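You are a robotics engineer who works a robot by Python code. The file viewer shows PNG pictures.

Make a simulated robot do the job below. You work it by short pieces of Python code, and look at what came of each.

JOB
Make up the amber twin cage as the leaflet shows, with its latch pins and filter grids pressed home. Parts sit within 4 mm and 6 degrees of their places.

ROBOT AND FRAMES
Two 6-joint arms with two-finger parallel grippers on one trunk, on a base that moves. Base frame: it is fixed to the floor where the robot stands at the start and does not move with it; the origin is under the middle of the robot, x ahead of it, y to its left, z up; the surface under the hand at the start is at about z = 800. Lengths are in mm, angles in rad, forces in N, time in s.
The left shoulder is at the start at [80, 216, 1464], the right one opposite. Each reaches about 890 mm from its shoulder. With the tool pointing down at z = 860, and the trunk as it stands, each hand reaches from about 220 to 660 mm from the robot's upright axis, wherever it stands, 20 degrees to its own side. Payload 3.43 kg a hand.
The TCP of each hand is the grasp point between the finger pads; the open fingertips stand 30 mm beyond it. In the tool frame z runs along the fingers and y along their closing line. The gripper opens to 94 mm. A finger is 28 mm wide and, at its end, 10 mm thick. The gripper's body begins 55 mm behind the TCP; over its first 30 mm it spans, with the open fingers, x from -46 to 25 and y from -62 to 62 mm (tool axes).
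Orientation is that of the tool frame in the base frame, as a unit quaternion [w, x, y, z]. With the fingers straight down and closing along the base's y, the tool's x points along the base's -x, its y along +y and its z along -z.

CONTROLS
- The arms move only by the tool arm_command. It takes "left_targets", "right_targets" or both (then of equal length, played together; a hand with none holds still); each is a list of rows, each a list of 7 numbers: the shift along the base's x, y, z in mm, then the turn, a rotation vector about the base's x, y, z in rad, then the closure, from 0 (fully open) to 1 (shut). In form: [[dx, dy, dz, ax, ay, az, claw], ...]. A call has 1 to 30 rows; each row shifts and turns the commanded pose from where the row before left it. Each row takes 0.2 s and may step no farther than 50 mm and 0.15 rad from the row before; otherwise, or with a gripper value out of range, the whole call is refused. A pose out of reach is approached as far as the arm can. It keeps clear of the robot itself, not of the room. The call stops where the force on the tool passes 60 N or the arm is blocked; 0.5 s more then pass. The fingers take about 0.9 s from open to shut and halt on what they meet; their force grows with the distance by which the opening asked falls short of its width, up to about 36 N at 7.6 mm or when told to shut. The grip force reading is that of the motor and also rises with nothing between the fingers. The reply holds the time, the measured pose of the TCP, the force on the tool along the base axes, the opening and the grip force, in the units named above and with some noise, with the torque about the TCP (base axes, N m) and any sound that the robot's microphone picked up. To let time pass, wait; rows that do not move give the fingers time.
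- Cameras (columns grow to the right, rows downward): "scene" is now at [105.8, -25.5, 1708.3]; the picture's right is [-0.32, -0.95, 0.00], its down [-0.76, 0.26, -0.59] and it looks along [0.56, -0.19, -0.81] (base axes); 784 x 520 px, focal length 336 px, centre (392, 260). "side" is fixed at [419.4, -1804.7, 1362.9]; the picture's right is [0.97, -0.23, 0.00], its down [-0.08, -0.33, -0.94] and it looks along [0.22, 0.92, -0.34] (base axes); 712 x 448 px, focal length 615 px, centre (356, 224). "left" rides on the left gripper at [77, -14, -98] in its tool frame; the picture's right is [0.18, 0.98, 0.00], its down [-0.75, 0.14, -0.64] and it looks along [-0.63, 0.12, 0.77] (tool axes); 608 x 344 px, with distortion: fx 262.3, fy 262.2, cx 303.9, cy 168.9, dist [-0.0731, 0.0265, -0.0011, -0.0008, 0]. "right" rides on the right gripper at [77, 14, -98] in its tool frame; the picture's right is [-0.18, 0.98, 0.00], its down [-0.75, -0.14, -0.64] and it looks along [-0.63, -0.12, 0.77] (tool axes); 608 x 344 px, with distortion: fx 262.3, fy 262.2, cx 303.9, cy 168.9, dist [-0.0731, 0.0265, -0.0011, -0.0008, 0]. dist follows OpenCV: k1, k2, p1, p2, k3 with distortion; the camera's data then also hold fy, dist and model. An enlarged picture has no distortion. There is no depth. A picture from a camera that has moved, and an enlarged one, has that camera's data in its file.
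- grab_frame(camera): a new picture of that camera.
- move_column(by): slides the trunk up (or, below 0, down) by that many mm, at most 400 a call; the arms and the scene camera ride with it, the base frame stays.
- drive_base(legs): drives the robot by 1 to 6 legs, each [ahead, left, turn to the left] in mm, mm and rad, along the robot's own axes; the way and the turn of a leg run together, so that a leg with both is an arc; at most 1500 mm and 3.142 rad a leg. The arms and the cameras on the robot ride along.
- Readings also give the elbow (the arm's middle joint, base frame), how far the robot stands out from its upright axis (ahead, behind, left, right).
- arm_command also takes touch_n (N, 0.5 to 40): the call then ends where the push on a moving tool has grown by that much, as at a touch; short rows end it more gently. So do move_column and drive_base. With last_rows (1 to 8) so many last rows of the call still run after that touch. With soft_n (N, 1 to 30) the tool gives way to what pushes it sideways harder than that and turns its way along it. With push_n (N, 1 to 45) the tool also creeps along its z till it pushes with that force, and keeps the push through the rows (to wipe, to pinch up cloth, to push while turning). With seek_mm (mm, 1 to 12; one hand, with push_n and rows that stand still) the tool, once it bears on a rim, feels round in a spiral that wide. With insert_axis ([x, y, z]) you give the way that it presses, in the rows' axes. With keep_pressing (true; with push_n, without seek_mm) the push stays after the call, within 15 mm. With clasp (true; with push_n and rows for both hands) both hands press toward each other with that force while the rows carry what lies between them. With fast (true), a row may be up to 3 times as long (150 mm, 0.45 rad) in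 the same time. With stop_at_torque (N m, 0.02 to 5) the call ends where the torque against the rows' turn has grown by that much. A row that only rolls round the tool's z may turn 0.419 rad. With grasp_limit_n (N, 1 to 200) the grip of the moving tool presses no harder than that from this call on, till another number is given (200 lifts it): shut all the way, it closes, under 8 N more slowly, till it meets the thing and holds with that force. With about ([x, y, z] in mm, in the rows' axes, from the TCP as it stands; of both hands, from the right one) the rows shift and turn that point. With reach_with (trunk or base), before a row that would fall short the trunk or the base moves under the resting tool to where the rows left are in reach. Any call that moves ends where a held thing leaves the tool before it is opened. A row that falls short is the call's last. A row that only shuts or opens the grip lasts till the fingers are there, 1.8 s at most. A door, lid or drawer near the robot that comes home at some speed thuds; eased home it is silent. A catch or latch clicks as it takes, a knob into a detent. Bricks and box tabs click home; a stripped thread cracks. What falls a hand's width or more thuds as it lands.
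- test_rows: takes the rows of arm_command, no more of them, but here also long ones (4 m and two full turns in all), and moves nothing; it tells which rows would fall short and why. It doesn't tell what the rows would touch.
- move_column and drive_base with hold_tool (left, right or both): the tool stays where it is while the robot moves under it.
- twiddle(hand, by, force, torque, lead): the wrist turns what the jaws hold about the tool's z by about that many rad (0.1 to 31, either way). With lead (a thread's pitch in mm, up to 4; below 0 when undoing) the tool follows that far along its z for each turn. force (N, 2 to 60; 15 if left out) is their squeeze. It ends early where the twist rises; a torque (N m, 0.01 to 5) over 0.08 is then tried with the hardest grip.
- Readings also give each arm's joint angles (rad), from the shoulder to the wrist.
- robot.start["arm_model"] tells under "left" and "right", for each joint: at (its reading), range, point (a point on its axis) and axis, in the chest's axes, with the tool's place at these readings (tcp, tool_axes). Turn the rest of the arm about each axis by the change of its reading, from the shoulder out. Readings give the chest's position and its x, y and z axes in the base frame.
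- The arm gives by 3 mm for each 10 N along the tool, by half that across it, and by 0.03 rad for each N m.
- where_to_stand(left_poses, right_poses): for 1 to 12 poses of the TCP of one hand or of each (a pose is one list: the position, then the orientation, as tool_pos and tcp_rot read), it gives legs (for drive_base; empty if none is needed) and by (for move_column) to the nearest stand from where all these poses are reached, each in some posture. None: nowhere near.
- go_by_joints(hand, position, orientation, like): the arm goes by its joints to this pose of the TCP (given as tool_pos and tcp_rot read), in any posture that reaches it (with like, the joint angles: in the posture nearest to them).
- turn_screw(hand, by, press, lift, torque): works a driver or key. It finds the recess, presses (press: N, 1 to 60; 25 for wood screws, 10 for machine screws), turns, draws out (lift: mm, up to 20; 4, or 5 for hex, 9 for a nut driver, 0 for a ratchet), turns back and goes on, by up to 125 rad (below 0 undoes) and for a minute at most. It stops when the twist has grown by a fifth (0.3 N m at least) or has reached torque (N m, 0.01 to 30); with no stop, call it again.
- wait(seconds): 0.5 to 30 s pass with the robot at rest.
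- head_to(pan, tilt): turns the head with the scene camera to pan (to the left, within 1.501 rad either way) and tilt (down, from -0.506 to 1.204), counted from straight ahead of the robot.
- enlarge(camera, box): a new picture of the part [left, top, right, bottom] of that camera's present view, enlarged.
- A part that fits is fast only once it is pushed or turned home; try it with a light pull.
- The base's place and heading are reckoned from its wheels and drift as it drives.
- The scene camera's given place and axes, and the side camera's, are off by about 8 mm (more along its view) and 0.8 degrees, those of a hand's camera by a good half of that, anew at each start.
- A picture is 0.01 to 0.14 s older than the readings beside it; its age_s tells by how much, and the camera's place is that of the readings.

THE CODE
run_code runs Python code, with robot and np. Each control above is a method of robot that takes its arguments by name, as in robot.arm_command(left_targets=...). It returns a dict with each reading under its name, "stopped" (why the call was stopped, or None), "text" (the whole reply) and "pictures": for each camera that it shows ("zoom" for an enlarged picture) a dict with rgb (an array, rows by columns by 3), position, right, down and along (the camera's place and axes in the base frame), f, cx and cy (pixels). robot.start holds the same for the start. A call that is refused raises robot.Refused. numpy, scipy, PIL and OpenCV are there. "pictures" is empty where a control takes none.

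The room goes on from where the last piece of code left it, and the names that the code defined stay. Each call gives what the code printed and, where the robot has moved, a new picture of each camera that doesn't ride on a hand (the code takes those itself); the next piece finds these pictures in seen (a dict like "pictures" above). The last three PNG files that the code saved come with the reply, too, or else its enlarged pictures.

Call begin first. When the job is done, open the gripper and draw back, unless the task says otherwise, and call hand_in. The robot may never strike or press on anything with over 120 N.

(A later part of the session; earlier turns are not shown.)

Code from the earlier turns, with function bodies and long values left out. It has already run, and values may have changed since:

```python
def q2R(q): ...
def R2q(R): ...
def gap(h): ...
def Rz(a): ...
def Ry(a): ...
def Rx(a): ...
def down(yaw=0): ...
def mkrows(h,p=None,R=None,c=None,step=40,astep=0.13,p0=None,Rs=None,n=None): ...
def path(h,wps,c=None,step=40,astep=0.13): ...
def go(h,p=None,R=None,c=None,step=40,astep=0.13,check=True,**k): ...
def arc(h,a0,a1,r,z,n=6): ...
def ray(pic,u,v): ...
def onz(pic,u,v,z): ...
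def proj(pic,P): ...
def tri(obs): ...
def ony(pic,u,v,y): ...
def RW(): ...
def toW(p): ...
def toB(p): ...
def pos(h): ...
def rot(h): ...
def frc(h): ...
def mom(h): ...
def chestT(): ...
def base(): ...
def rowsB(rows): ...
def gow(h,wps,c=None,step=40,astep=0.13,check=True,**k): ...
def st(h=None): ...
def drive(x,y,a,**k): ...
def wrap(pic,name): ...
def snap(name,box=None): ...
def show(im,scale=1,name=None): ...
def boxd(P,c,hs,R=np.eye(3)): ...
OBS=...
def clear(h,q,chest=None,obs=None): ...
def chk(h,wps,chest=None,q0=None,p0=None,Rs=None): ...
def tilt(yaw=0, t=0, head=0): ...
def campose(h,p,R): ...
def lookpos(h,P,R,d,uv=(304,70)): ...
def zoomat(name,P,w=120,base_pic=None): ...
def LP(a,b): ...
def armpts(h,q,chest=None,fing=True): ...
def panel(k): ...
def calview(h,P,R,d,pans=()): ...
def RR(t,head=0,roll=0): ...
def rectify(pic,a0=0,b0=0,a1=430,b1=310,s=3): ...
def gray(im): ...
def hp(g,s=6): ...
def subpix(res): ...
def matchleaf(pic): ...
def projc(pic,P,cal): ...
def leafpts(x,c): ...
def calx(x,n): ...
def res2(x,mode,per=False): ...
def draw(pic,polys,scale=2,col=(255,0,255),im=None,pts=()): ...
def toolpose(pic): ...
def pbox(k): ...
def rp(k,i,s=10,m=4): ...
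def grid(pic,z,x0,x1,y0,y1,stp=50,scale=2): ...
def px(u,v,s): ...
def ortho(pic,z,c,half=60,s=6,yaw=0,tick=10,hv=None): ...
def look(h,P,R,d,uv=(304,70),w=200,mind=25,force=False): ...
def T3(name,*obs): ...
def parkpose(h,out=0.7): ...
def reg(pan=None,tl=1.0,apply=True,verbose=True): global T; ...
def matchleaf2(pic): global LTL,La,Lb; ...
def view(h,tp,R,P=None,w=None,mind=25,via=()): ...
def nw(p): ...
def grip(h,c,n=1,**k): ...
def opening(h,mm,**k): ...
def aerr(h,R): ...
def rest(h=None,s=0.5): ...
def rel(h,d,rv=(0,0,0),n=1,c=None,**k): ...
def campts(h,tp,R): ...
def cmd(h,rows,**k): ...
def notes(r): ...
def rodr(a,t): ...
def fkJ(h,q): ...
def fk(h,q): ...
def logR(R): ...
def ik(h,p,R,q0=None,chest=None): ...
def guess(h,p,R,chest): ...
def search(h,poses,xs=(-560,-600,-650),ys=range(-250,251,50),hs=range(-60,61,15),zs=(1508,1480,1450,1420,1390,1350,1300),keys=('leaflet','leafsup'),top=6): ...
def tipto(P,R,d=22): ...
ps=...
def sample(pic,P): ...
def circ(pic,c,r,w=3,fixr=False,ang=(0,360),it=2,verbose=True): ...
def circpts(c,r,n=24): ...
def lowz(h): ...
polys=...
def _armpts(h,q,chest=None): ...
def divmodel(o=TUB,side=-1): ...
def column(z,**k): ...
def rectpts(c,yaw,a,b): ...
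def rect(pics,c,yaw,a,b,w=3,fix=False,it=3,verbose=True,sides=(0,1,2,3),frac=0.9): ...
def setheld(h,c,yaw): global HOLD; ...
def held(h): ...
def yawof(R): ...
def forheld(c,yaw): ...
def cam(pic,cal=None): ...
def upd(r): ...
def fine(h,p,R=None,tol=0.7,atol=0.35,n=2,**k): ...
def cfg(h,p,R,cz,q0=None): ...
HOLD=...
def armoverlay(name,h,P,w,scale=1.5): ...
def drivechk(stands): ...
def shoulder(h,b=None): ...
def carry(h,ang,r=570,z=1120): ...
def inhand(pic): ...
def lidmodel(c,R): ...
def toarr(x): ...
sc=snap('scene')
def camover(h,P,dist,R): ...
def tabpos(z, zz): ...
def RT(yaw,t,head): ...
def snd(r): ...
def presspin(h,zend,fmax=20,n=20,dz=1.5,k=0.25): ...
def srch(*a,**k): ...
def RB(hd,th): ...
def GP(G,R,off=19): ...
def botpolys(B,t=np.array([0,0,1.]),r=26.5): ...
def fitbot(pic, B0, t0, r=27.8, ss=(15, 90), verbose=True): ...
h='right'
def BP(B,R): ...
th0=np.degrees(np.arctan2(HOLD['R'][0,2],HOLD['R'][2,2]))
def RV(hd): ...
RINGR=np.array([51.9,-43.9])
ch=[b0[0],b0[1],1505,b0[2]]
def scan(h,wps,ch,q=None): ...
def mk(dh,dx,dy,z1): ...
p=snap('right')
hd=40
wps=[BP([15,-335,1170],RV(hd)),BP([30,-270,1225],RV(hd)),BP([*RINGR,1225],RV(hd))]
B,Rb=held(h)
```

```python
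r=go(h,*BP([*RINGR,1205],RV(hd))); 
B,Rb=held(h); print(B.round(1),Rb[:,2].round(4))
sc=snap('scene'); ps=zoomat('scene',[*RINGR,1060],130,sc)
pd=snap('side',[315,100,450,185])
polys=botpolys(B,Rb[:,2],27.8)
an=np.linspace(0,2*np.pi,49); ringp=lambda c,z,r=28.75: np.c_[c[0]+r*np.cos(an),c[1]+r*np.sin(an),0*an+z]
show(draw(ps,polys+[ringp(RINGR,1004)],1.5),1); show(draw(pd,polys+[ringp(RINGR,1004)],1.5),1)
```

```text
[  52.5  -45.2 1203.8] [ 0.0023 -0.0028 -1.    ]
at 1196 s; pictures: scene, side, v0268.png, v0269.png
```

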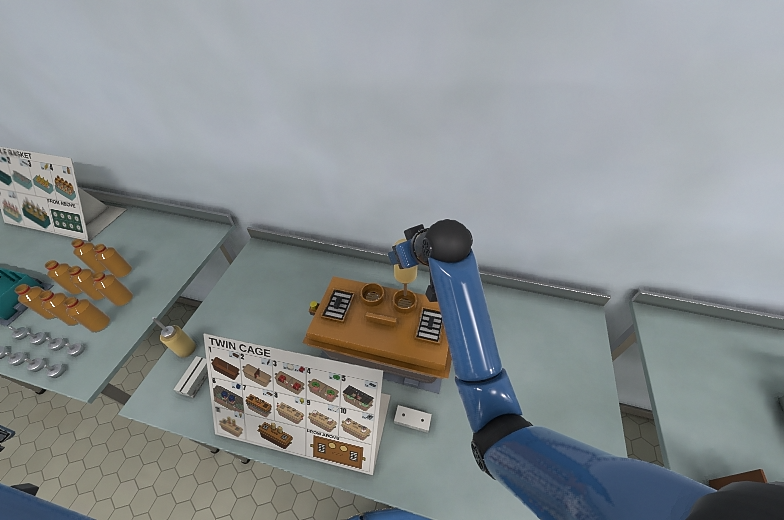

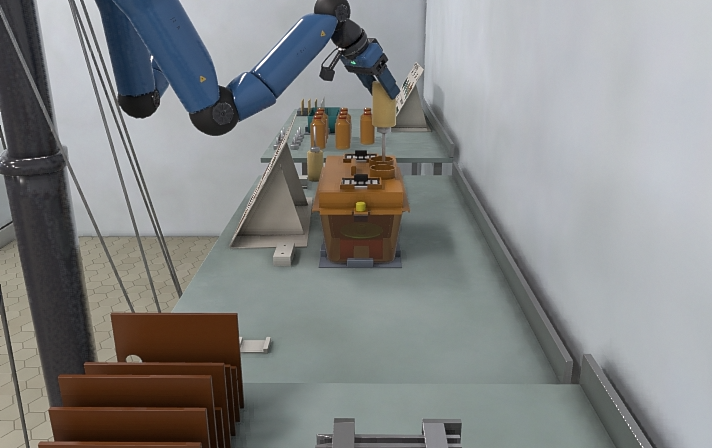

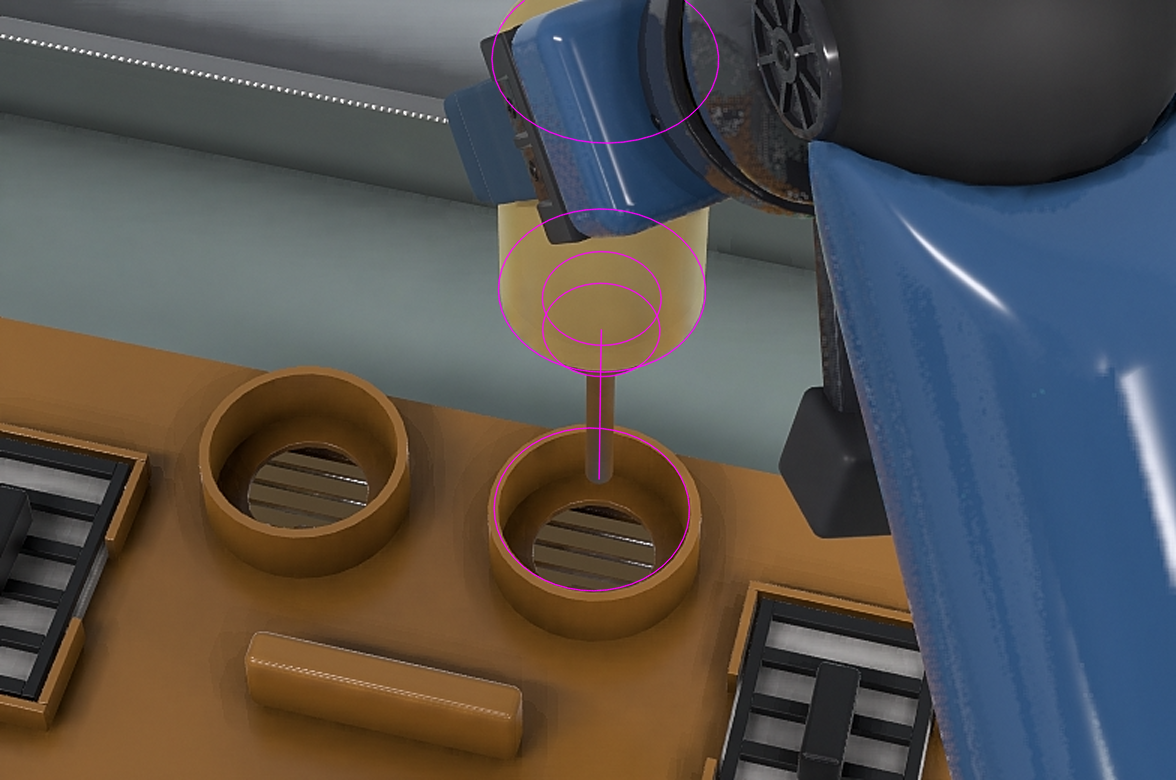

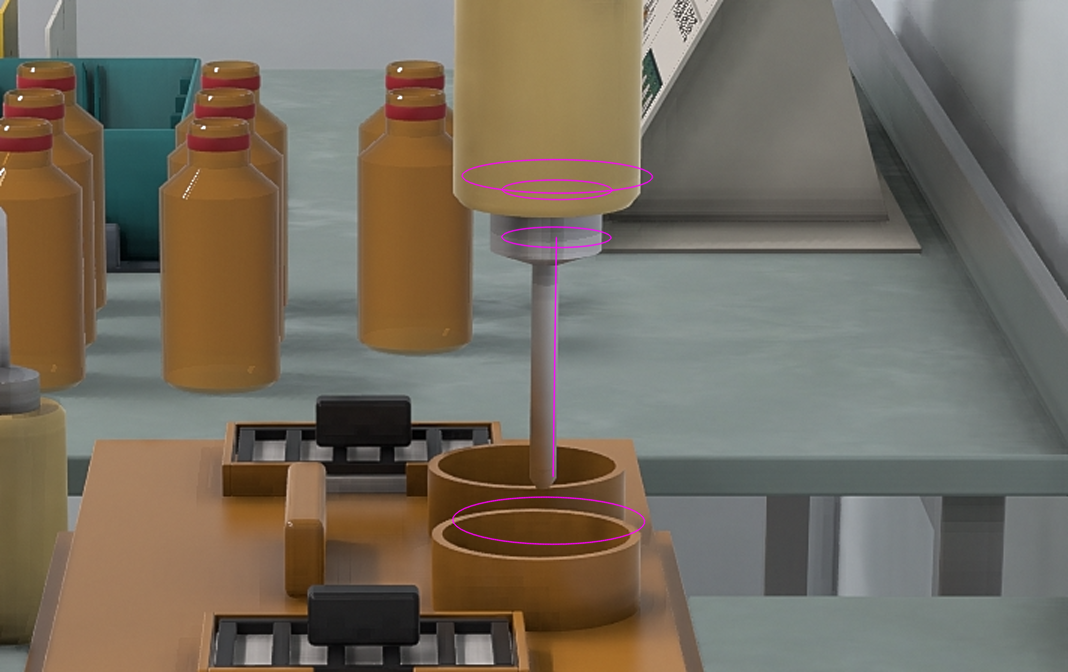

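```python
def heldavg(h,n=6):
    Bs=[];Ts=[]
    for _ in range(n):
        upd(robot.grab_frame(camera=h)); B,Rb=held(h); Bs.append(B); Ts.append(Rb[:,2])
    return np.mean(Bs,0),np.mean(Ts,0),np.std(Bs,0)
B,t,sd=heldavg(h); print(B.round(2),t.round(4),sd.round(2))
def trim(h,c,n=6):
    B,t,sd=heldavg(h,n)
    rv=np.cross(t,[0,0,-1.]); dB=np.cross(rv,B-pos(h))
    d=np.array([c[0]-B[0]-dB[0],c[1]-B[1]-dB[1],0])
    rel(h,d,rv=np.degrees(rv)); B,t,sd=heldavg(h,n); print('trim',d.round(2),np.degrees(rv).round(2),'->',B.round(2),t.round(4),sd.round(2)); return B,t
B,t=trim(h,RINGR)
r=rel(h,[0,0,1112-B[2]],n=16,touch_n=2.5); st(h); print(heldavg(h))
B,Rb=held(h)
sc=snap('scene'); ps=zoomat('scene',[*RINGR,1030],130,sc)
pd=snap('side',[315,110,450,195])
polys=botpolys(B,Rb[:,2],27.8)
show(draw(ps,polys+[ringp(RINGR,1004)],1.5),1); show(pd['rgb'],1.5)
```

```text
[  52.54  -45.21 1203.8 ] [ 0.0023 -0.0028 -1.    ] [0. 0. 0.]
trim [-0.66  1.33  0.  ] [0.16 0.13 0.  ] -> [  51.45  -43.49 1204.92] [ 0.0023 -0.0028 -1.    ] [0. 0. 0.]
right p [  41.9  -52.  1106.5] z [ 0.499  0.415 -0.761] yaw 39.8 F [ 0.4 -0.2 -2.8] M [ 0.01  0.02 -0.02] gap 54.3 gf 35.5 j [-0.2   0.22  0.    1.79  0.08 -1.31 -0.12]
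stopped None t 1200.9 base [-568.8 -193.3   21.2] chestz 1506.3
(array([  51.41843127,  -43.32038988, 1112.5394857 ]), array([ 0.0022581 , -0.00284306, -0.99999341]), array([0., 0., 0.]))
at 1201 s; pictures: scene, side, v0270.png, v0271.png
```

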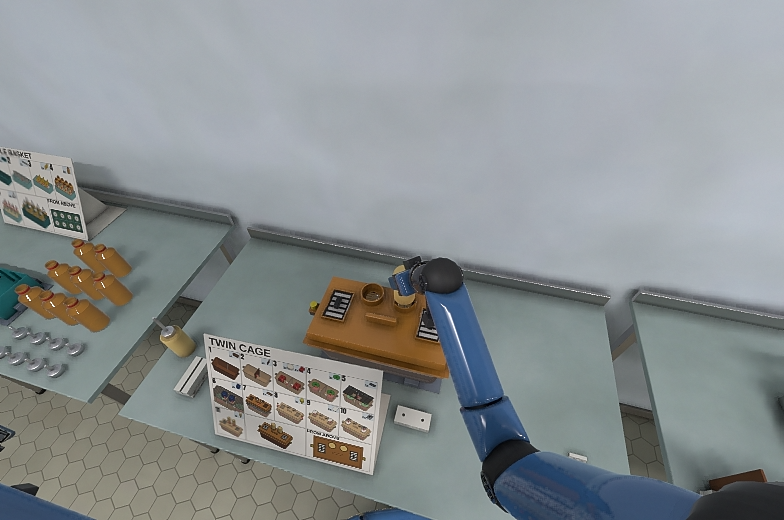

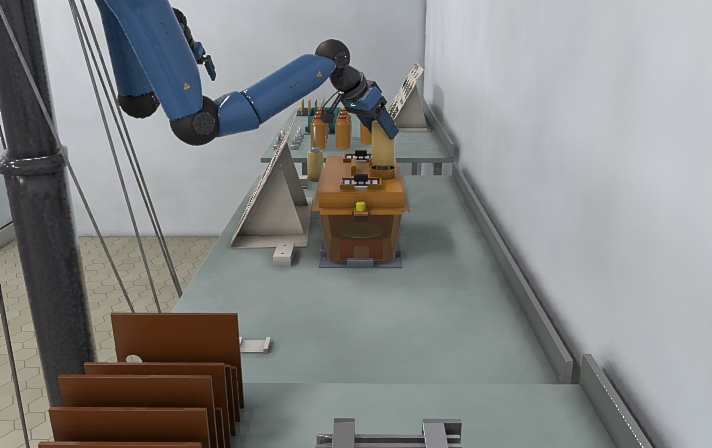

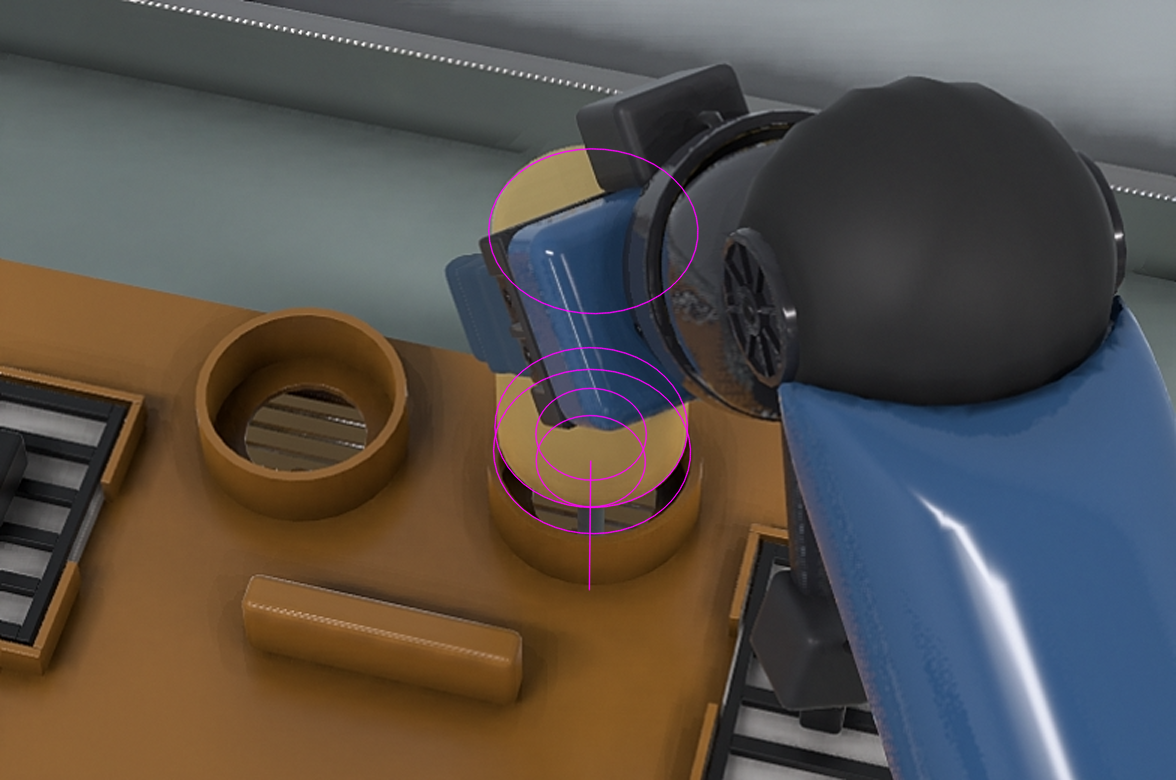

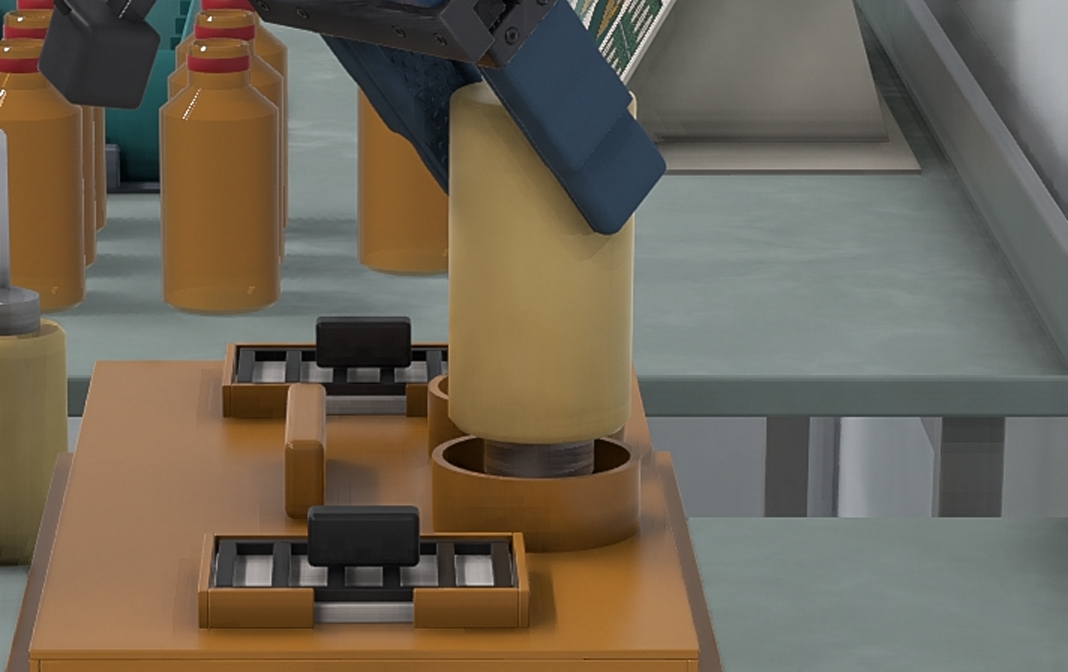

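```python
rel(h,[-0.8,0,0]); 
r=rel(h,[0,0,-40],n=20,touch_n=2.5); st(h); print(held(h)[0].round(1), rest(h))
pd=snap('side',[315,110,450,195]); show(pd['rgb'],1.5)
```

```text
>> stopped in row 18 (right hand): the force on the tool changed by as much as was asked; 
right p [  40.9  -52.3 1075.1] z [ 0.499  0.415 -0.761] yaw 39.8 F [-0.6  0.1 -2. ] M [-0.02  0.03  0.03] gap 54.3 gf 35.5 j [-0.2   0.2   0.    1.72  0.08 -1.22 -0.12]
stopped stopped in row 18 (right hand): the force on the tool changed by as much as was asked; the commanded pose now lies on the row's line, as far along as the tool got t 1205.4 base [-568.8 -193.3   21.2] chestz 1506.3
[  50.4  -43.6 1081.1] [-0.97493782 -0.64768529 -1.8       ]
at 1206 s; pictures: scene, side, v0272.png
```

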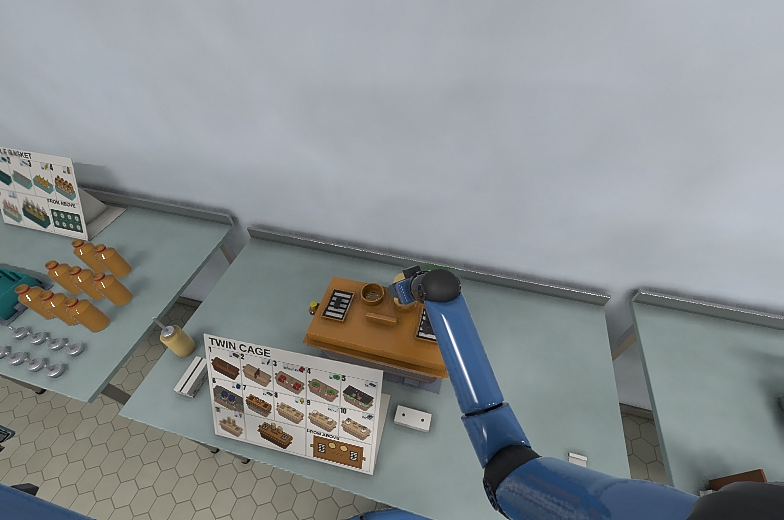

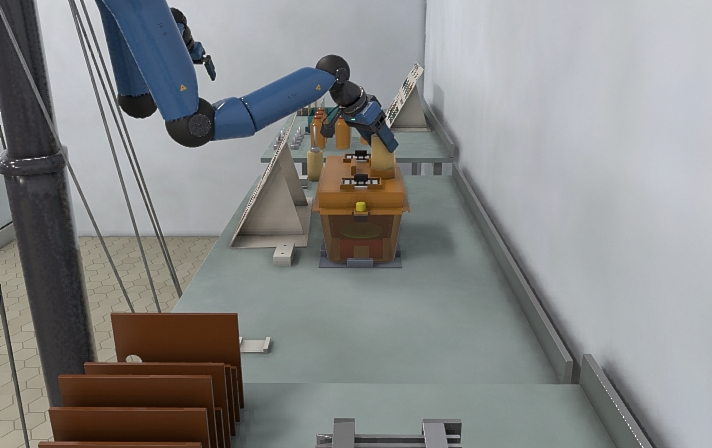

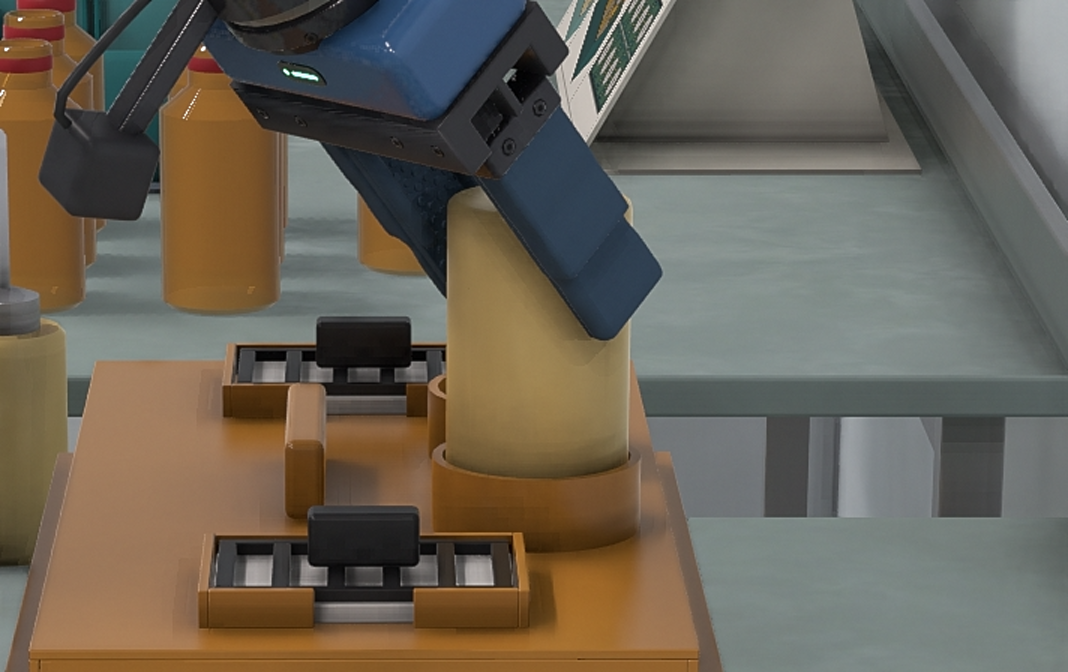

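```python
for i in range(3):
    rel(h,[0,0,-0.8]); f=rest(h); print(held(h)[0].round(1),f.round(1),mom(h).round(2))
    if f[2]>4: break
```

```text
[  50.4  -43.4 1081.2] [ 0.2 -0.7  0. ] [-0.03  0.   -0.02]
[  50.4  -43.4 1081.2] [ 0.4 -0.5  0.7] [-0.05  0.03  0.  ]
[  50.1  -43.5 1081.2] [1.5 0.5 2.5] [0.01 0.   0.  ]
at 1208 s; pictures: scene, side
```

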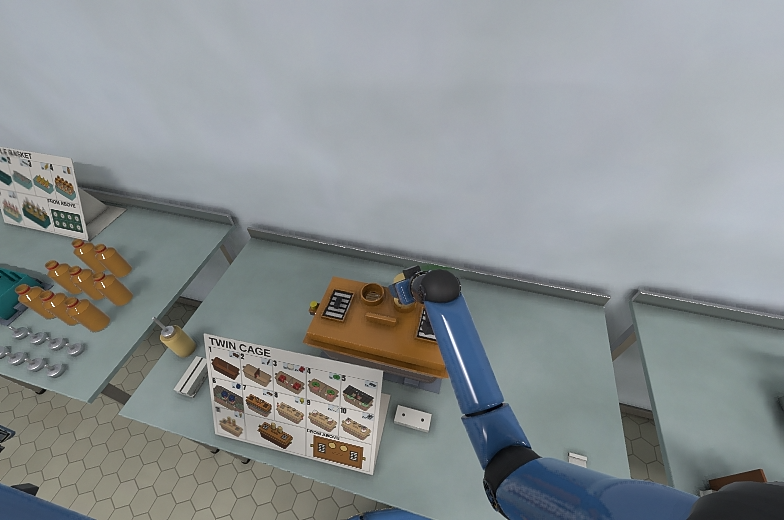

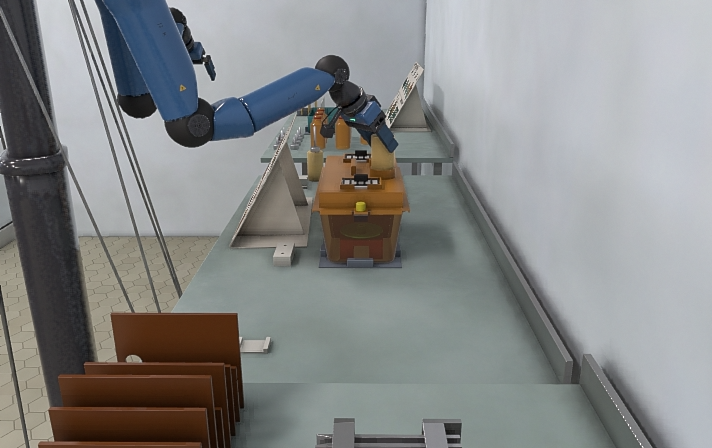

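```python
rel(h,[0,0,1.2]); opening(h,62); opening(h,76); rest(s=0.5); st(h)
z=rot(h)[:,2]
r=rel(h,-z*40+np.array([0,0,25]),n=4,touch_n=4); r=rel(h,-z*60+np.array([0,0,10]),n=3); st(h)
pd=snap('side',[315,110,450,195]); show(pd['rgb'],1.5)
p=snap('right'); show(p['rgb'][::-1,::-1],2)
```

```text
right p [  41.6  -51.8 1073.3] z [ 0.498  0.417 -0.761] yaw 39.9 F [ 0.9 -0.2 -0.7] M [-0.02  0.01 -0.01] gap 75.9 gf 0.1 j [-0.2   0.19  0.    1.72  0.08 -1.22 -0.12]
stopped None t 1211.0 base [-568.8 -193.3   21.2] chestz 1505.9
right p [  -9.8  -95.  1185. ] z [ 0.5    0.416 -0.76 ] yaw 39.8 F [0.2 0.8 0.6] M [0.03 0.01 0.  ] gap 75.9 gf 0.0 j [-0.18  0.16  0.    2.16  0.09 -1.61 -0.11]
stopped None t 1214.8 base [-568.8 -193.3   21.2] chestz 1505.9
at 1215 s; pictures: scene, side, v0273.png, v0274.png
```

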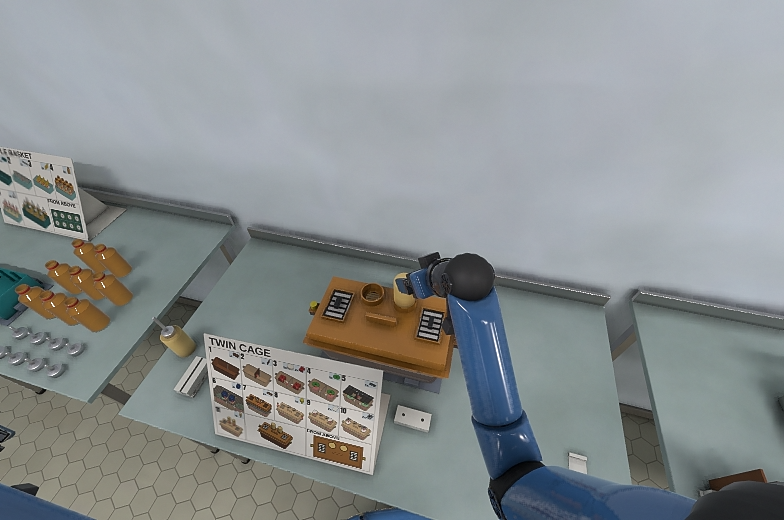

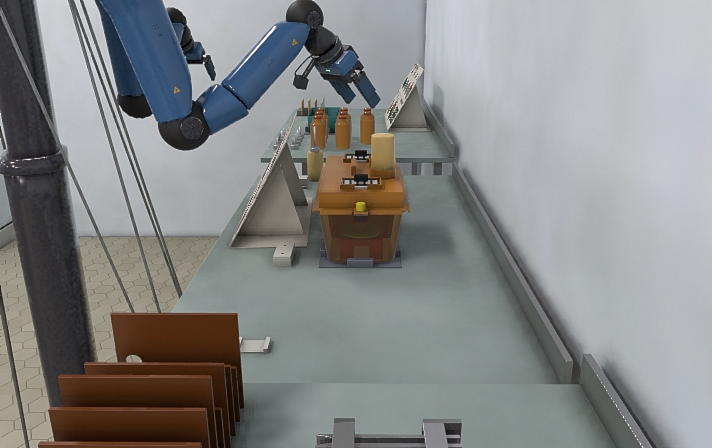

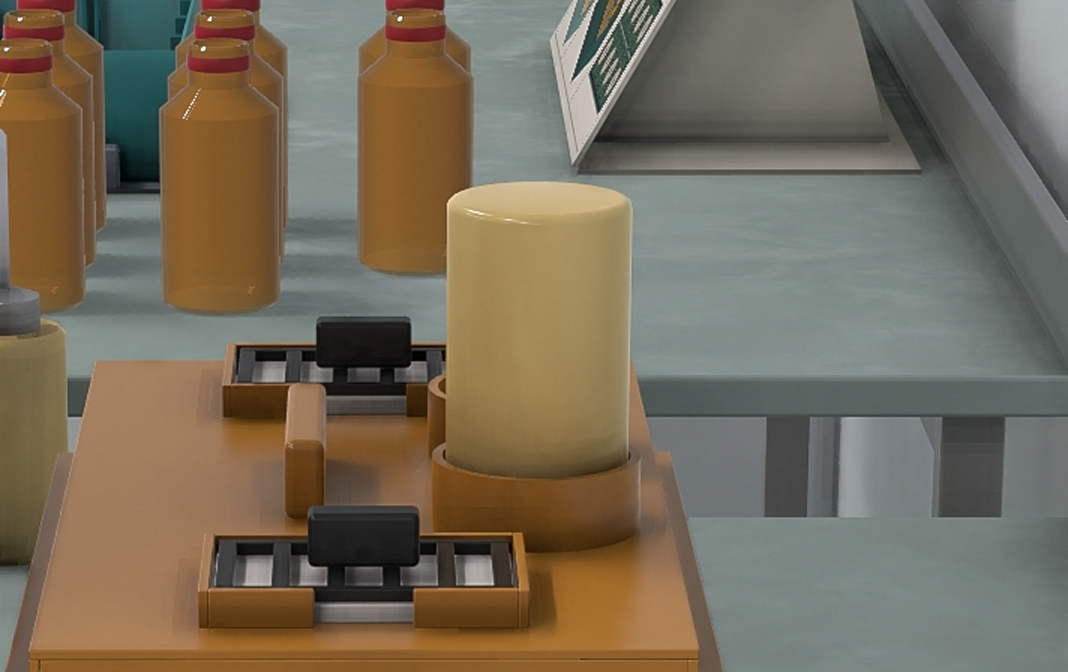

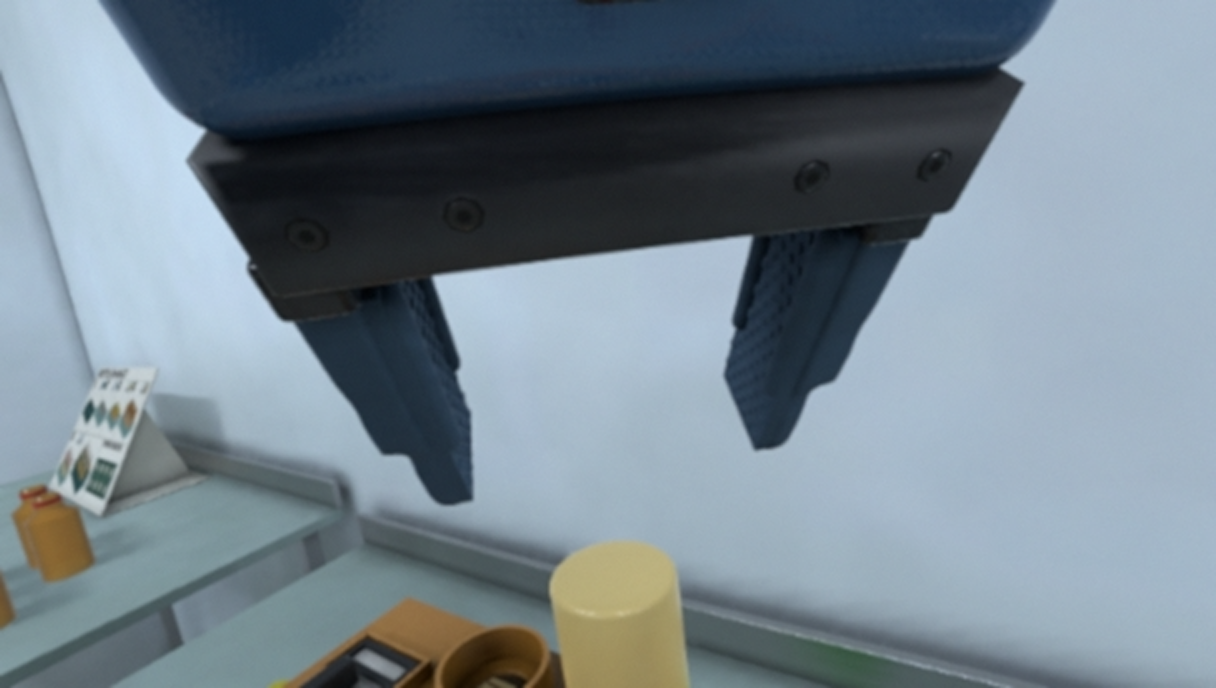

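```python
OBS['botR']=([51,-44,1035],[29,29,47],np.eye(3))
pp,Rp=parkpose('right',0.9); print(pp.round(),Rp.round(2))
wps=[(np.array([-60,-250,1190.]),rot(h)),(pp,Rp)]
print(chk(h,wps))
```

```text
[ -17. -594. 1180.] [[-0.63  0.5   0.59]
 [ 0.37  0.86 -0.34]
 [-0.68 -0.   -0.73]]
(0.0, {}, array([ 0.9 ,  0.05,  0.  ,  2.25,  0.  , -1.55, -0.  ]))
at 1215 s; pictures: none, as the robot has not moved
```

```python
r=gow('right',wps); grip('right',0); st('right')
h='left'
def seq(dp,d,Gl):
    dv=np.array([np.cos(np.radians(d)),np.sin(np.radians(d)),0]); Gl=np.array([*Gl,828.])
    G0=np.array([-160,586,852.])
    return {'pick':[GP(G0-60*RB(dp,62)[:,2],RB(dp,62)),GP(G0,RB(dp,62))],
            'lay':[GP(Gl+[0,0,80],RB(d,62)),GP(Gl+[0,0,60],RB(d,17)),GP(Gl+[0,0,40],RB(d,-28)),GP(Gl,RB(d,-28)),GP(Gl-15*dv,RB(d,10)),GP(Gl-31*dv,RB(d,50))]}
def evalseq(stand,poses,zs=(1505,1470,1440,1400,1360),keys=('leaflet','leafsup','table','tabL2')):
    obs={k:OBS[k] for k in keys}; best=None
    for z in zs:
        ch=[stand[0],stand[1],z,stand[2]]; q=None; ok=True; cl=1e9; mq=0; Q=[]
        for p,R in poses:
            q,e=ik(h,p,R,guess(h,p,R,ch) if q is None else q,ch)
            if e>0.5 or q[3]<0.35 or abs(q[5])>1.98 or abs(q[6])>2.95 or abs(q[4])>2.8: ok=False;break
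            c=clear(h,q,ch,obs); c.pop('table'); cl=min(cl,min(c.values())); Q.append(q)
        if ok and (best is None or cl>best[0]+5): best=(round(cl),z,np.round(Q,2))
    return best
import time; t0=time.time()
for stand in [(-570,200,-20),(-570,200,0),(-570,210,15),(-640,210,-10)]:
    print(stand,'pick',[(dp,(evalseq(stand,seq(dp,0,(0,0))['pick']) or (None,None))[:2]) for dp in (-60,-30,0,30,60,90)])
    for d,Gl in [(-90,(-100,590)),(-60,(-110,590)),(-30,(-110,590)),(0,(-110,590)),(45,(-80,500)),(90,(-60,480)),(90,(-100,480)),(70,(-100,480))]:
        b=evalseq(stand,seq(0,d,Gl)['lay']); print('   ',d,Gl,b and b[:2])
print(time.time()-t0)
```

```text
right p [ -15.4 -594.  1180.2] z [ 0.591 -0.339 -0.732] yaw -29.9 F [ 0.8 -0.1 -0.7] M [ 0.    0.   -0.01] gap 94.0 gf 0.0 j [ 0.9   0.05  0.    2.25  0.   -1.55 -0.  ]
stopped None t 1219.0 base [-568.8 -193.3   21.2] chestz 1506.7
(-570, 200, -20) pick [(-60, (-74, 1470)), (-30, (-34, 1505)), (0, (None, None)), (30, (77, 1505)), (60, (-15, 1505)), (90, (-38, 1360))]
    -90 (-100, 590) None
    -60 (-110, 590) (-69, 1470)
    -30 (-110, 590) (-17, 1505)
    0 (-110, 590) (66, 1505)
    45 (-80, 500) (-44, 1505)
    90 (-60, 480) (-45, 1505)
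    90 (-100, 480) (-40, 1505)
    70 (-100, 480) (-45, 1505)
(-570, 200, 0) pick [(-60, (-74, 1470)), (-30, (-34, 1505)), (0, (70, 1505)), (30, (77, 1505)), (60, (-15, 1505)), (90, (-40, 1400))]
    -90 (-100, 590) None
    -60 (-110, 590) (-69, 1470)
    -30 (-110, 590) (-17, 1470)
    0 (-110, 590) (66, 1470)
    45 (-80, 500) (-45, 1470)
    90 (-60, 480) (-46, 1470)
    90 (-100, 480) (-39, 1505)
    70 (-100, 480) (-45, 1505)
(-570, 210, 15) pick [(-60, (-74, 1470)), (-30, (-34, 1505)), (0, (70, 1505)), (30, (77, 1505)), (60, (-15, 1505)), (90, (-41, 1400))]
    -90 (-100, 590) None
    -60 (-110, 590) (-69, 1440)
    -30 (-110, 590) (-17, 1440)
    0 (-110, 590) (66, 1400)
    45 (-80, 500) (-47, 1400)
    90 (-60, 480) (-44, 1400)
    90 (-100, 480) (-44, 1440)
    70 (-100, 480) (-46, 1470)
(-640, 210, -10) pick [(-60, (-74, 1470)), (-30, (-34, 1505)), (0, (70, 1505)), (30, (77, 1505)), (60, (-15, 1505)), (90, (-38, 1360))]
    -90 (-100, 590) None
    -60 (-110, 590) (-69, 1440)
    -30 (-110, 590) (-17, 1440)
    0 (-110, 590) (66, 1400)
    45 (-80, 500) (-47, 1400)
    90 (-60, 480) (-46, 1440)
    90 (-100, 480) (-41, 1470)
    70 (-100, 480) (-45, 1470)
3.1068859100341797
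at 1219 s; pictures: scene, side
```

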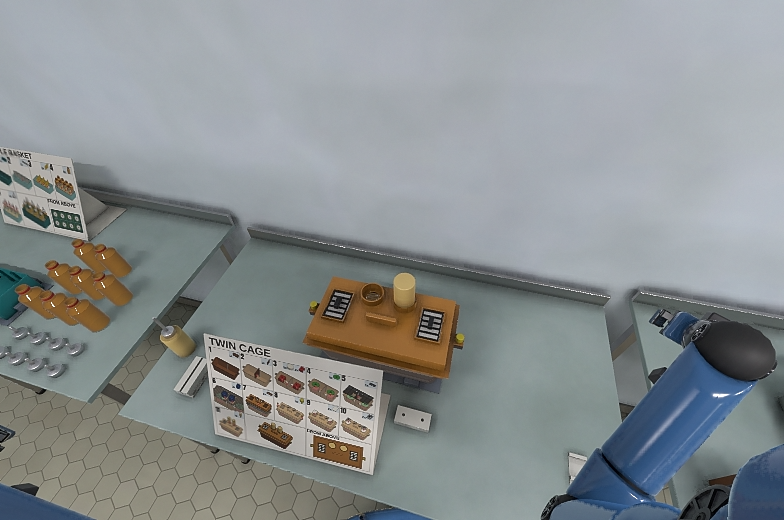

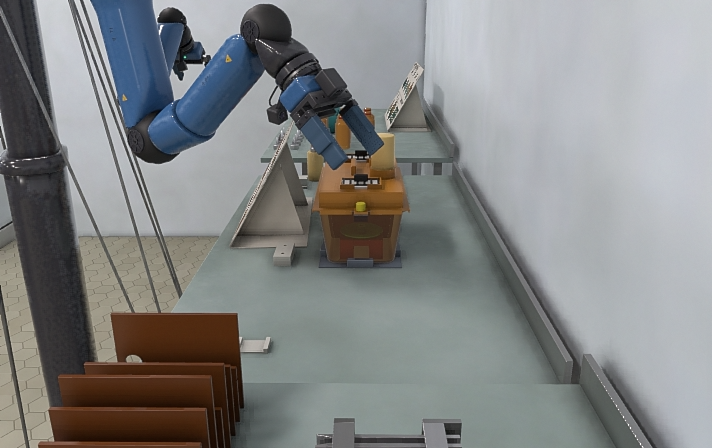

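```python
HOLDR=dict(HOLD); RINGL=np.array([51.,44.])
def flip(B0,d0,d1,d2,z1=1090,dxy=(0,0)):
    B0=np.array(B0,float)
    w=[BP([*B0,900],RB(d0,50)),BP([*B0,960],RB((d0+d1)/2,50)),BP([*B0,980],RB(d1,50))]
    w+=[BP([*(B0+np.array(dxy)*i/6),980+(z1-980)*i/6],RB(d1+(d2-d1)*(i/6),50-i*(50+th0)/6)) for i in range(1,7)]
    return w
for stand in [(-570,200,-20),(-570,200,-10),(-570,210,0),(-600,210,-10)]:
    print(stand)
    for hd in (-25,-40,-55):
        b=evalseq(stand,[BP([*RINGL,z],RV(hd)) for z in (1225,1150,1080)],zs=(1505,),keys=('leaflet','leafsup','table','botR','top','knobs')); print('  ins',hd,b and (b[0],b[2][[0,-1]].tolist()))
    for a in [(0,70,150),(0,90,150),(0,90,170),(0,50,150),(0,-50,-120),(0,-40,-130)]:
        b=evalseq(stand,flip((-160,570),*a,dxy=(60,-20)),zs=(1505,)); print('  flip',a,b and (b[0],b[2][-1]))
    for dp in (0,10,20,30):
        b=evalseq(stand,seq(dp,0,(0,0))['pick']); b2=evalseq(stand,seq(dp,dp,(-110,575))['lay']); print('  pick/lay',dp,b and b[:2],b2 and b2[:2])
```

```text
(-570, 200, -20)
  ins -25 (-1, [[-0.32, 0.4, 0.0, 1.92, -0.15, -1.62, 0.17], [-0.32, 0.24, 0.0, 1.66, -0.16, -1.21, 0.24]])
  ins -40 (7, [[-0.24, 0.4, 0.0, 1.92, 0.07, -1.62, -0.08], [-0.24, 0.23, 0.0, 1.67, 0.08, -1.2, -0.12]])
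  ins -55 (20, [[-0.15, 0.42, 0.0, 1.88, 0.29, -1.65, -0.34], [-0.15, 0.26, 0.0, 1.63, 0.31, -1.25, -0.46]])
  flip (0, 70, 150) None
  flip (0, 90, 150) None
  flip (0, 90, 170) None
  flip (0, 50, 150) None
  flip (0, -50, -120) None
  flip (0, -40, -130) None
  pick/lay 0 None (73, 1505)
  pick/lay 10 (71, 1505) (73, 1505)
  pick/lay 20 (73, 1505) None
  pick/lay 30 (77, 1505) None
(-570, 200, -10)
  ins -25 (-1, [[-0.49, 0.49, 0.0, 1.76, -0.15, -1.56, 0.18], [-0.49, 0.35, 0.0, 1.5, -0.16, -1.16, 0.24]])
  ins -40 (7, [[-0.41, 0.49, 0.0, 1.77, 0.07, -1.55, -0.09], [-0.41, 0.34, 0.0, 1.51, 0.08, -1.15, -0.12]])
  ins -55 (20, [[-0.34, 0.51, 0.0, 1.73, 0.29, -1.58, -0.35], [-0.34, 0.37, 0.0, 1.47, 0.31, -1.2, -0.47]])
  flip (0, 70, 150) None
  flip (0, 90, 150) None
  flip (0, 90, 170) None
  flip (0, 50, 150) None
  flip (0, -50, -120) None
  flip (0, -40, -130) None
  pick/lay 0 (70, 1505) (81, 1505)
  pick/lay 10 (71, 1505) (73, 1470)
  pick/lay 20 (73, 1505) None
  pick/lay 30 (77, 1470) None
(-570, 210, 0)
  ins -25 (-1, [[-0.67, 0.6, 0.0, 1.56, -0.15, -1.47, 0.19], [-0.67, 0.48, 0.0, 1.29, -0.17, -1.09, 0.25]])
  ins -40 (7, [[-0.59, 0.6, 0.0, 1.57, 0.07, -1.47, -0.09], [-0.59, 0.48, 0.0, 1.31, 0.08, -1.08, -0.12]])
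  ins -55 (20, [[-0.52, 0.62, 0.0, 1.53, 0.28, -1.5, -0.36], [-0.52, 0.51, 0.0, 1.25, 0.31, -1.12, -0.48]])
  flip (0, 70, 150) None
  flip (0, 90, 150) None
  flip (0, 90, 170) None
  flip (0, 50, 150) None
  flip (0, -50, -120) None
  flip (0, -40, -130) None
  pick/lay 0 (70, 1505) (81, 1470)
  pick/lay 10 (71, 1505) None
  pick/lay 20 (73, 1505) None
  pick/lay 30 (77, 1505) None
(-600, 210, -10)
  ins -25 (-1, [[-0.47, 0.56, 0.0, 1.63, -0.14, -1.5, 0.17], [-0.47, 0.44, 0.0, 1.37, -0.15, -1.11, 0.23]])
  ins -40 (7, [[-0.4, 0.56, 0.0, 1.64, 0.08, -1.5, -0.1], [-0.4, 0.43, 0.0, 1.38, 0.09, -1.11, -0.14]])
  ins -55 (20, [[-0.32, 0.59, 0.0, 1.59, 0.29, -1.53, -0.37], [-0.32, 0.46, 0.0, 1.32, 0.32, -1.16, -0.5]])
  flip (0, 70, 150) None
  flip (0, 90, 150) None
  flip (0, 90, 170) None
  flip (0, 50, 150) None
  flip (0, -50, -120) None
  flip (0, -40, -130) None
  pick/lay 0 (70, 1505) (81, 1470)
  pick/lay 10 (71, 1505) None
  pick/lay 20 (73, 1505) None
  pick/lay 30 (77, 1470) None
at 1219 s; pictures: none, as the robot has not moved
```

```python
ch=[-570,200,1505,-10]
def scan(h,wps,ch,q=None,lim=60):
    for w in wps:
        q,e=ik(h,w[0],w[1],guess(h,w[0],w[1],ch) if q is None else q,ch); print('  ',np.round(w[0]),round(e,1),q.round(2),{k:round(v) for k,v in clear(h,q,ch).items() if v<lim})
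    return q
for hd in (-40,-55,-70): print(hd); scan(h,[BP([*RINGL,z],RV(hd)) for z in (1225,1080)],ch,lim=80)
for a in [(0,70,150),(0,-50,-120)]:
    print(a); scan(h,flip((-160,570),*a,dxy=(60,-20)),ch)
```

```text
-40
   [  41.   52. 1219.] 0.0 [-0.41  0.49  0.    1.77  0.07 -1.55 -0.09] {}
   [  41.   52. 1074.] 0.0 [-0.41  0.34  0.    1.51  0.08 -1.15 -0.12] {'leaflet': 56, 'top': 57, 'rings': 41, 'knobs': 41, 'botR': 7}
-55
   [  43.   54. 1219.] 0.0 [-0.34  0.51  0.    1.73  0.29 -1.58 -0.35] {}
   [  43.   54. 1074.] 0.0 [-0.34  0.37  0.    1.47  0.31 -1.2  -0.47] {'leaflet': 53, 'top': 57, 'rings': 42, 'knobs': 41, 'botR': 20}
-70
   [  46.   56. 1219.] 0.0 [-0.27  0.56  0.    1.63  0.47 -1.64 -0.6 ] {}
   [  46.   56. 1074.] 0.0 [-0.27  0.44  0.    1.37  0.49 -1.29 -0.79] {'leaflet': 58, 'top': 57, 'rings': 43, 'knobs': 41, 'botR': 34}
(0, 70, 150)
   [-154.  571.  913.] 0.0 [ 1.05 -0.32  0.    1.67  0.85 -0.91  1.88] {'botL': -4}
   [-155.  574.  973.] 113.1 [ 0.64 -0.45  0.    1.95 -0.18 -0.64  3.  ] {'botL': 2}
   [-159.  576.  993.] 407.8 [ 0.3  -0.31  0.    1.92 -0.8  -1.24  3.  ] {'leaflet': 40, 'botL': -10}
   [-150.  576. 1009.] 394.9 [ 0.38 -0.16  0.    1.96 -0.57 -1.58  3.  ] {'botL': 1}
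   [-142.  575. 1025.] 418.3 [ 0.5  -0.03  0.    1.95 -0.35 -1.84  3.  ] {'botL': 12}
   [-135.  572. 1040.] 470.6 [ 0.63  0.06  0.    1.95 -0.09 -1.99  3.  ] {'botL': 27}
   [-128.  568. 1055.] 541.0 [ 0.74  0.09  0.    1.95  0.17 -2.01  3.  ] {'botL': 29}
   [-121.  563. 1069.] 607.5 [ 0.87  0.04  0.    2.    0.47 -1.94  3.  ] {'botL': 33}
   [-111.  556. 1084.] 656.4 [ 0.95 -0.06  0.    2.06  0.68 -1.73  3.  ] {'botL': 46}
(0, -50, -120)
   [-154.  571.  913.] 0.0 [ 1.05 -0.32  0.    1.67  0.85 -0.91  1.88] {'botL': -4}
   [-154.  568.  973.] 0.0 [ 1.16 -0.2   0.    1.76  0.87 -1.45  1.67] {'botL': -5, 'tabL2': 60}
   [-156.  566.  993.] 0.0 [ 1.14 -0.02  0.    1.65  0.86 -1.82  1.44] {'botL': 9, 'tabL2': 56}
   [-145.  559. 1009.] 0.0 [ 0.98  0.03  0.    1.76  0.62 -1.93  1.44] {'botL': 22}
   [-136.  552. 1025.] 0.9 [ 0.81  0.06  0.    1.85  0.36 -2.01  1.36] {'botL': 21}
   [-128.  547. 1040.] 8.1 [ 0.65  0.06  0.    1.94  0.09 -2.01  1.22] {'botL': 24}
   [-121.  543. 1055.] 0.0 [ 0.49  0.03  0.    2.02 -0.18 -1.96  1.06] {'botL': 37}
   [-114.  540. 1069.] 0.0 [ 0.36 -0.05  0.    2.1  -0.4  -1.8   0.93] {'botL': 53}
   [-106.  539. 1084.] 0.0 [ 0.26 -0.16  0.    2.16 -0.56 -1.55  0.84] {'leaflet': 56}
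at 1219 s; pictures: none, as the robot has not moved
```

```python
def flip(B0,B1,d0,d1,d2,z0=925,z1=1060,dxy=(0,0)):
    B0=np.array(B0,float); B1=np.array(B1,float)
    w=[BP([*B0,880],RB(d0,50)),BP([*(B0+B1)/2,910],RB((d0+d1)/2,50)),BP([*B1,z0],RB(d1,50))]
    w+=[BP([*(B1+np.array(dxy)*i/6),z0+(z1-z0)*i/6],RB(d1+(d2-d1)*(i/6),50-i*(50+th0)/6)) for i in range(1,7)]
    return w
ch=[-580,200,1505,-10]
w=flip((-160,570),(-80,560),0,-45,-130,dxy=(30,-30))+[BP([-20,420,1140],RV(10)),BP([10,300,1215],RV(-25)),BP([30,200,1225],RV(-45)),BP([*RINGL,1225],RV(-55))]
q=scan(h,w,ch)
for dp in (0,10):
    s_=seq(dp,0,(-110,575)); print(dp); q=scan(h,s_['pick']+s_['lay'],ch)
print(drivechk([(-610,60,0),(-580,200,-10)]))
```

```text
[-154.  571.  893.] 0.0 [ 1.02 -0.28  0.    1.58  0.87 -0.84  1.85] {'botL': -4}
   [-114.  563.  923.] 0.0 [ 1.01 -0.11  0.    1.53  0.88 -1.21  1.67] {'botL': -37}
   [-75. 556. 938.] 0.0 [ 0.94  0.11  0.    1.33  0.88 -1.47  1.48] {'botL': -23, 'tabL2': 52}
   [-70. 547. 958.] 0.0 [ 0.82  0.17  0.    1.43  0.61 -1.65  1.5 ] {'botL': -5}
   [-66. 539. 978.] 0.0 [ 0.68  0.21  0.    1.52  0.35 -1.79  1.43] {'botL': 21}
   [-64. 532. 997.] 0.0 [ 0.53  0.2   0.    1.62  0.08 -1.85  1.28] {'botL': 22}
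   [ -62.  526. 1016.] 0.0 [ 0.4   0.15  0.    1.74 -0.17 -1.81  1.09] {'botL': 16}
   [ -61.  522. 1035.] 0.0 [ 0.3   0.06  0.    1.87 -0.37 -1.66  0.92] {'botL': 30}
   [ -58.  520. 1054.] 0.0 [ 0.23 -0.08  0.    1.98 -0.5  -1.4   0.77] {'leaflet': 53, 'botL': 55}
   [ -33.  417. 1134.] 0.0 [ 0.16 -0.05  0.    2.22 -0.12 -1.47  0.16] {}
   [  -2.  305. 1209.] 0.0 [ 0.07  0.18  0.    2.22  0.21 -1.72 -0.22] {}
   [  20.  209. 1219.] 0.0 [-0.07  0.33  0.    2.03  0.35 -1.72 -0.38] {}
   [  43.   54. 1219.] 0.0 [-0.33  0.53  0.    1.69  0.29 -1.57 -0.36] {}
0
   [-230.  586.  889.] 0.0 [ 1.47 -0.32  0.    1.47  1.2  -1.15  1.3 ] {'botL': 22}
   [-177.  586.  861.] 0.0 [ 1.23 -0.22  0.    1.29  1.32 -0.92  1.28] {'table': 40, 'botL': 12}
   [-127.  575.  917.] 0.0 [ 1.02 -0.26  0.    1.52  1.18 -0.79  1.61] {'botL': -20}
   [-116.  575.  906.] 0.0 [ 0.72 -0.04  0.    1.61  0.16 -1.31  2.57] {'botL': -27}
   [-101.  575.  885.] 0.0 [ 0.54  0.49  0.    0.75 -0.17 -1.7   2.79] {'table': 55, 'botL': 13}
   [-101.  575.  845.] 4.4 [ 0.54  0.69  0.    0.24 -0.17 -1.38  2.85] {'table': 17, 'botL': 11}
   [-128.  575.  847.] 0.0 [ 0.71  0.02  0.    1.37  0.09 -1.24  2.59] {'table': 15, 'botL': -62}
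   [-156.  575.  840.] 0.0 [ 1.04 -0.21  0.    1.33  1.01 -0.76  1.64] {'table': 15, 'botL': -17}
10
   [-229.  574.  889.] 0.0 [ 1.37 -0.42  0.    1.53  1.29 -0.9   1.35] {'botL': 23}
   [-177.  583.  861.] 0.0 [ 1.13 -0.29  0.    1.34  1.42 -0.68  1.33] {'table': 40, 'botL': 11}
   [-127.  575.  917.] 0.0 [ 1.02 -0.26  0.    1.52  1.18 -0.79  1.61] {'botL': -20}
   [-116.  575.  906.] 0.0 [ 0.72 -0.04  0.    1.61  0.16 -1.31  2.57] {'botL': -27}
   [-101.  575.  885.] 0.0 [ 0.54  0.49  0.    0.75 -0.17 -1.7   2.79] {'table': 55, 'botL': 13}
   [-101.  575.  845.] 4.4 [ 0.54  0.69  0.    0.24 -0.17 -1.38  2.85] {'table': 17, 'botL': 11}
   [-128.  575.  847.] 0.0 [ 0.71  0.02  0.    1.37  0.09 -1.24  2.59] {'table': 15, 'botL': -62}
   [-156.  575.  840.] 0.0 [ 1.04 -0.21  0.    1.33  1.01 -0.76  1.64] {'table': 15, 'botL': -17}
{}
at 1219 s; pictures: none, as the robot has not moved
```

```python
drive(-610,60,0); drive(-580,200,-9); reg(); reg(); print(base())
b=base(); pan=np.arctan2(586-b[1],-160-b[0]-60)-np.radians(b[2])
upd(robot.head_to(pan=float(pan),tilt=1.0)); rest(s=0.5)
sc=snap('scene'); ps=zoomat('scene',[-130,586,850],260,sc)
show(draw(ps,botpolys(np.array([-160,586,800.]),r=27.8),1.5),1)
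```

```text
drove [-601.5   61.9    0. ] None
drove [-581.3  204.5   -9.8] None
reg n 260 shift [ 1.78  1.91 -0.71] rms 0.14
reg n 254 shift [-0.02 -0.12 -0.01] rms 0.17
[-583.63710869  199.19634676   -8.98849345]
at 1230 s; pictures: scene, side, v0275.png
```

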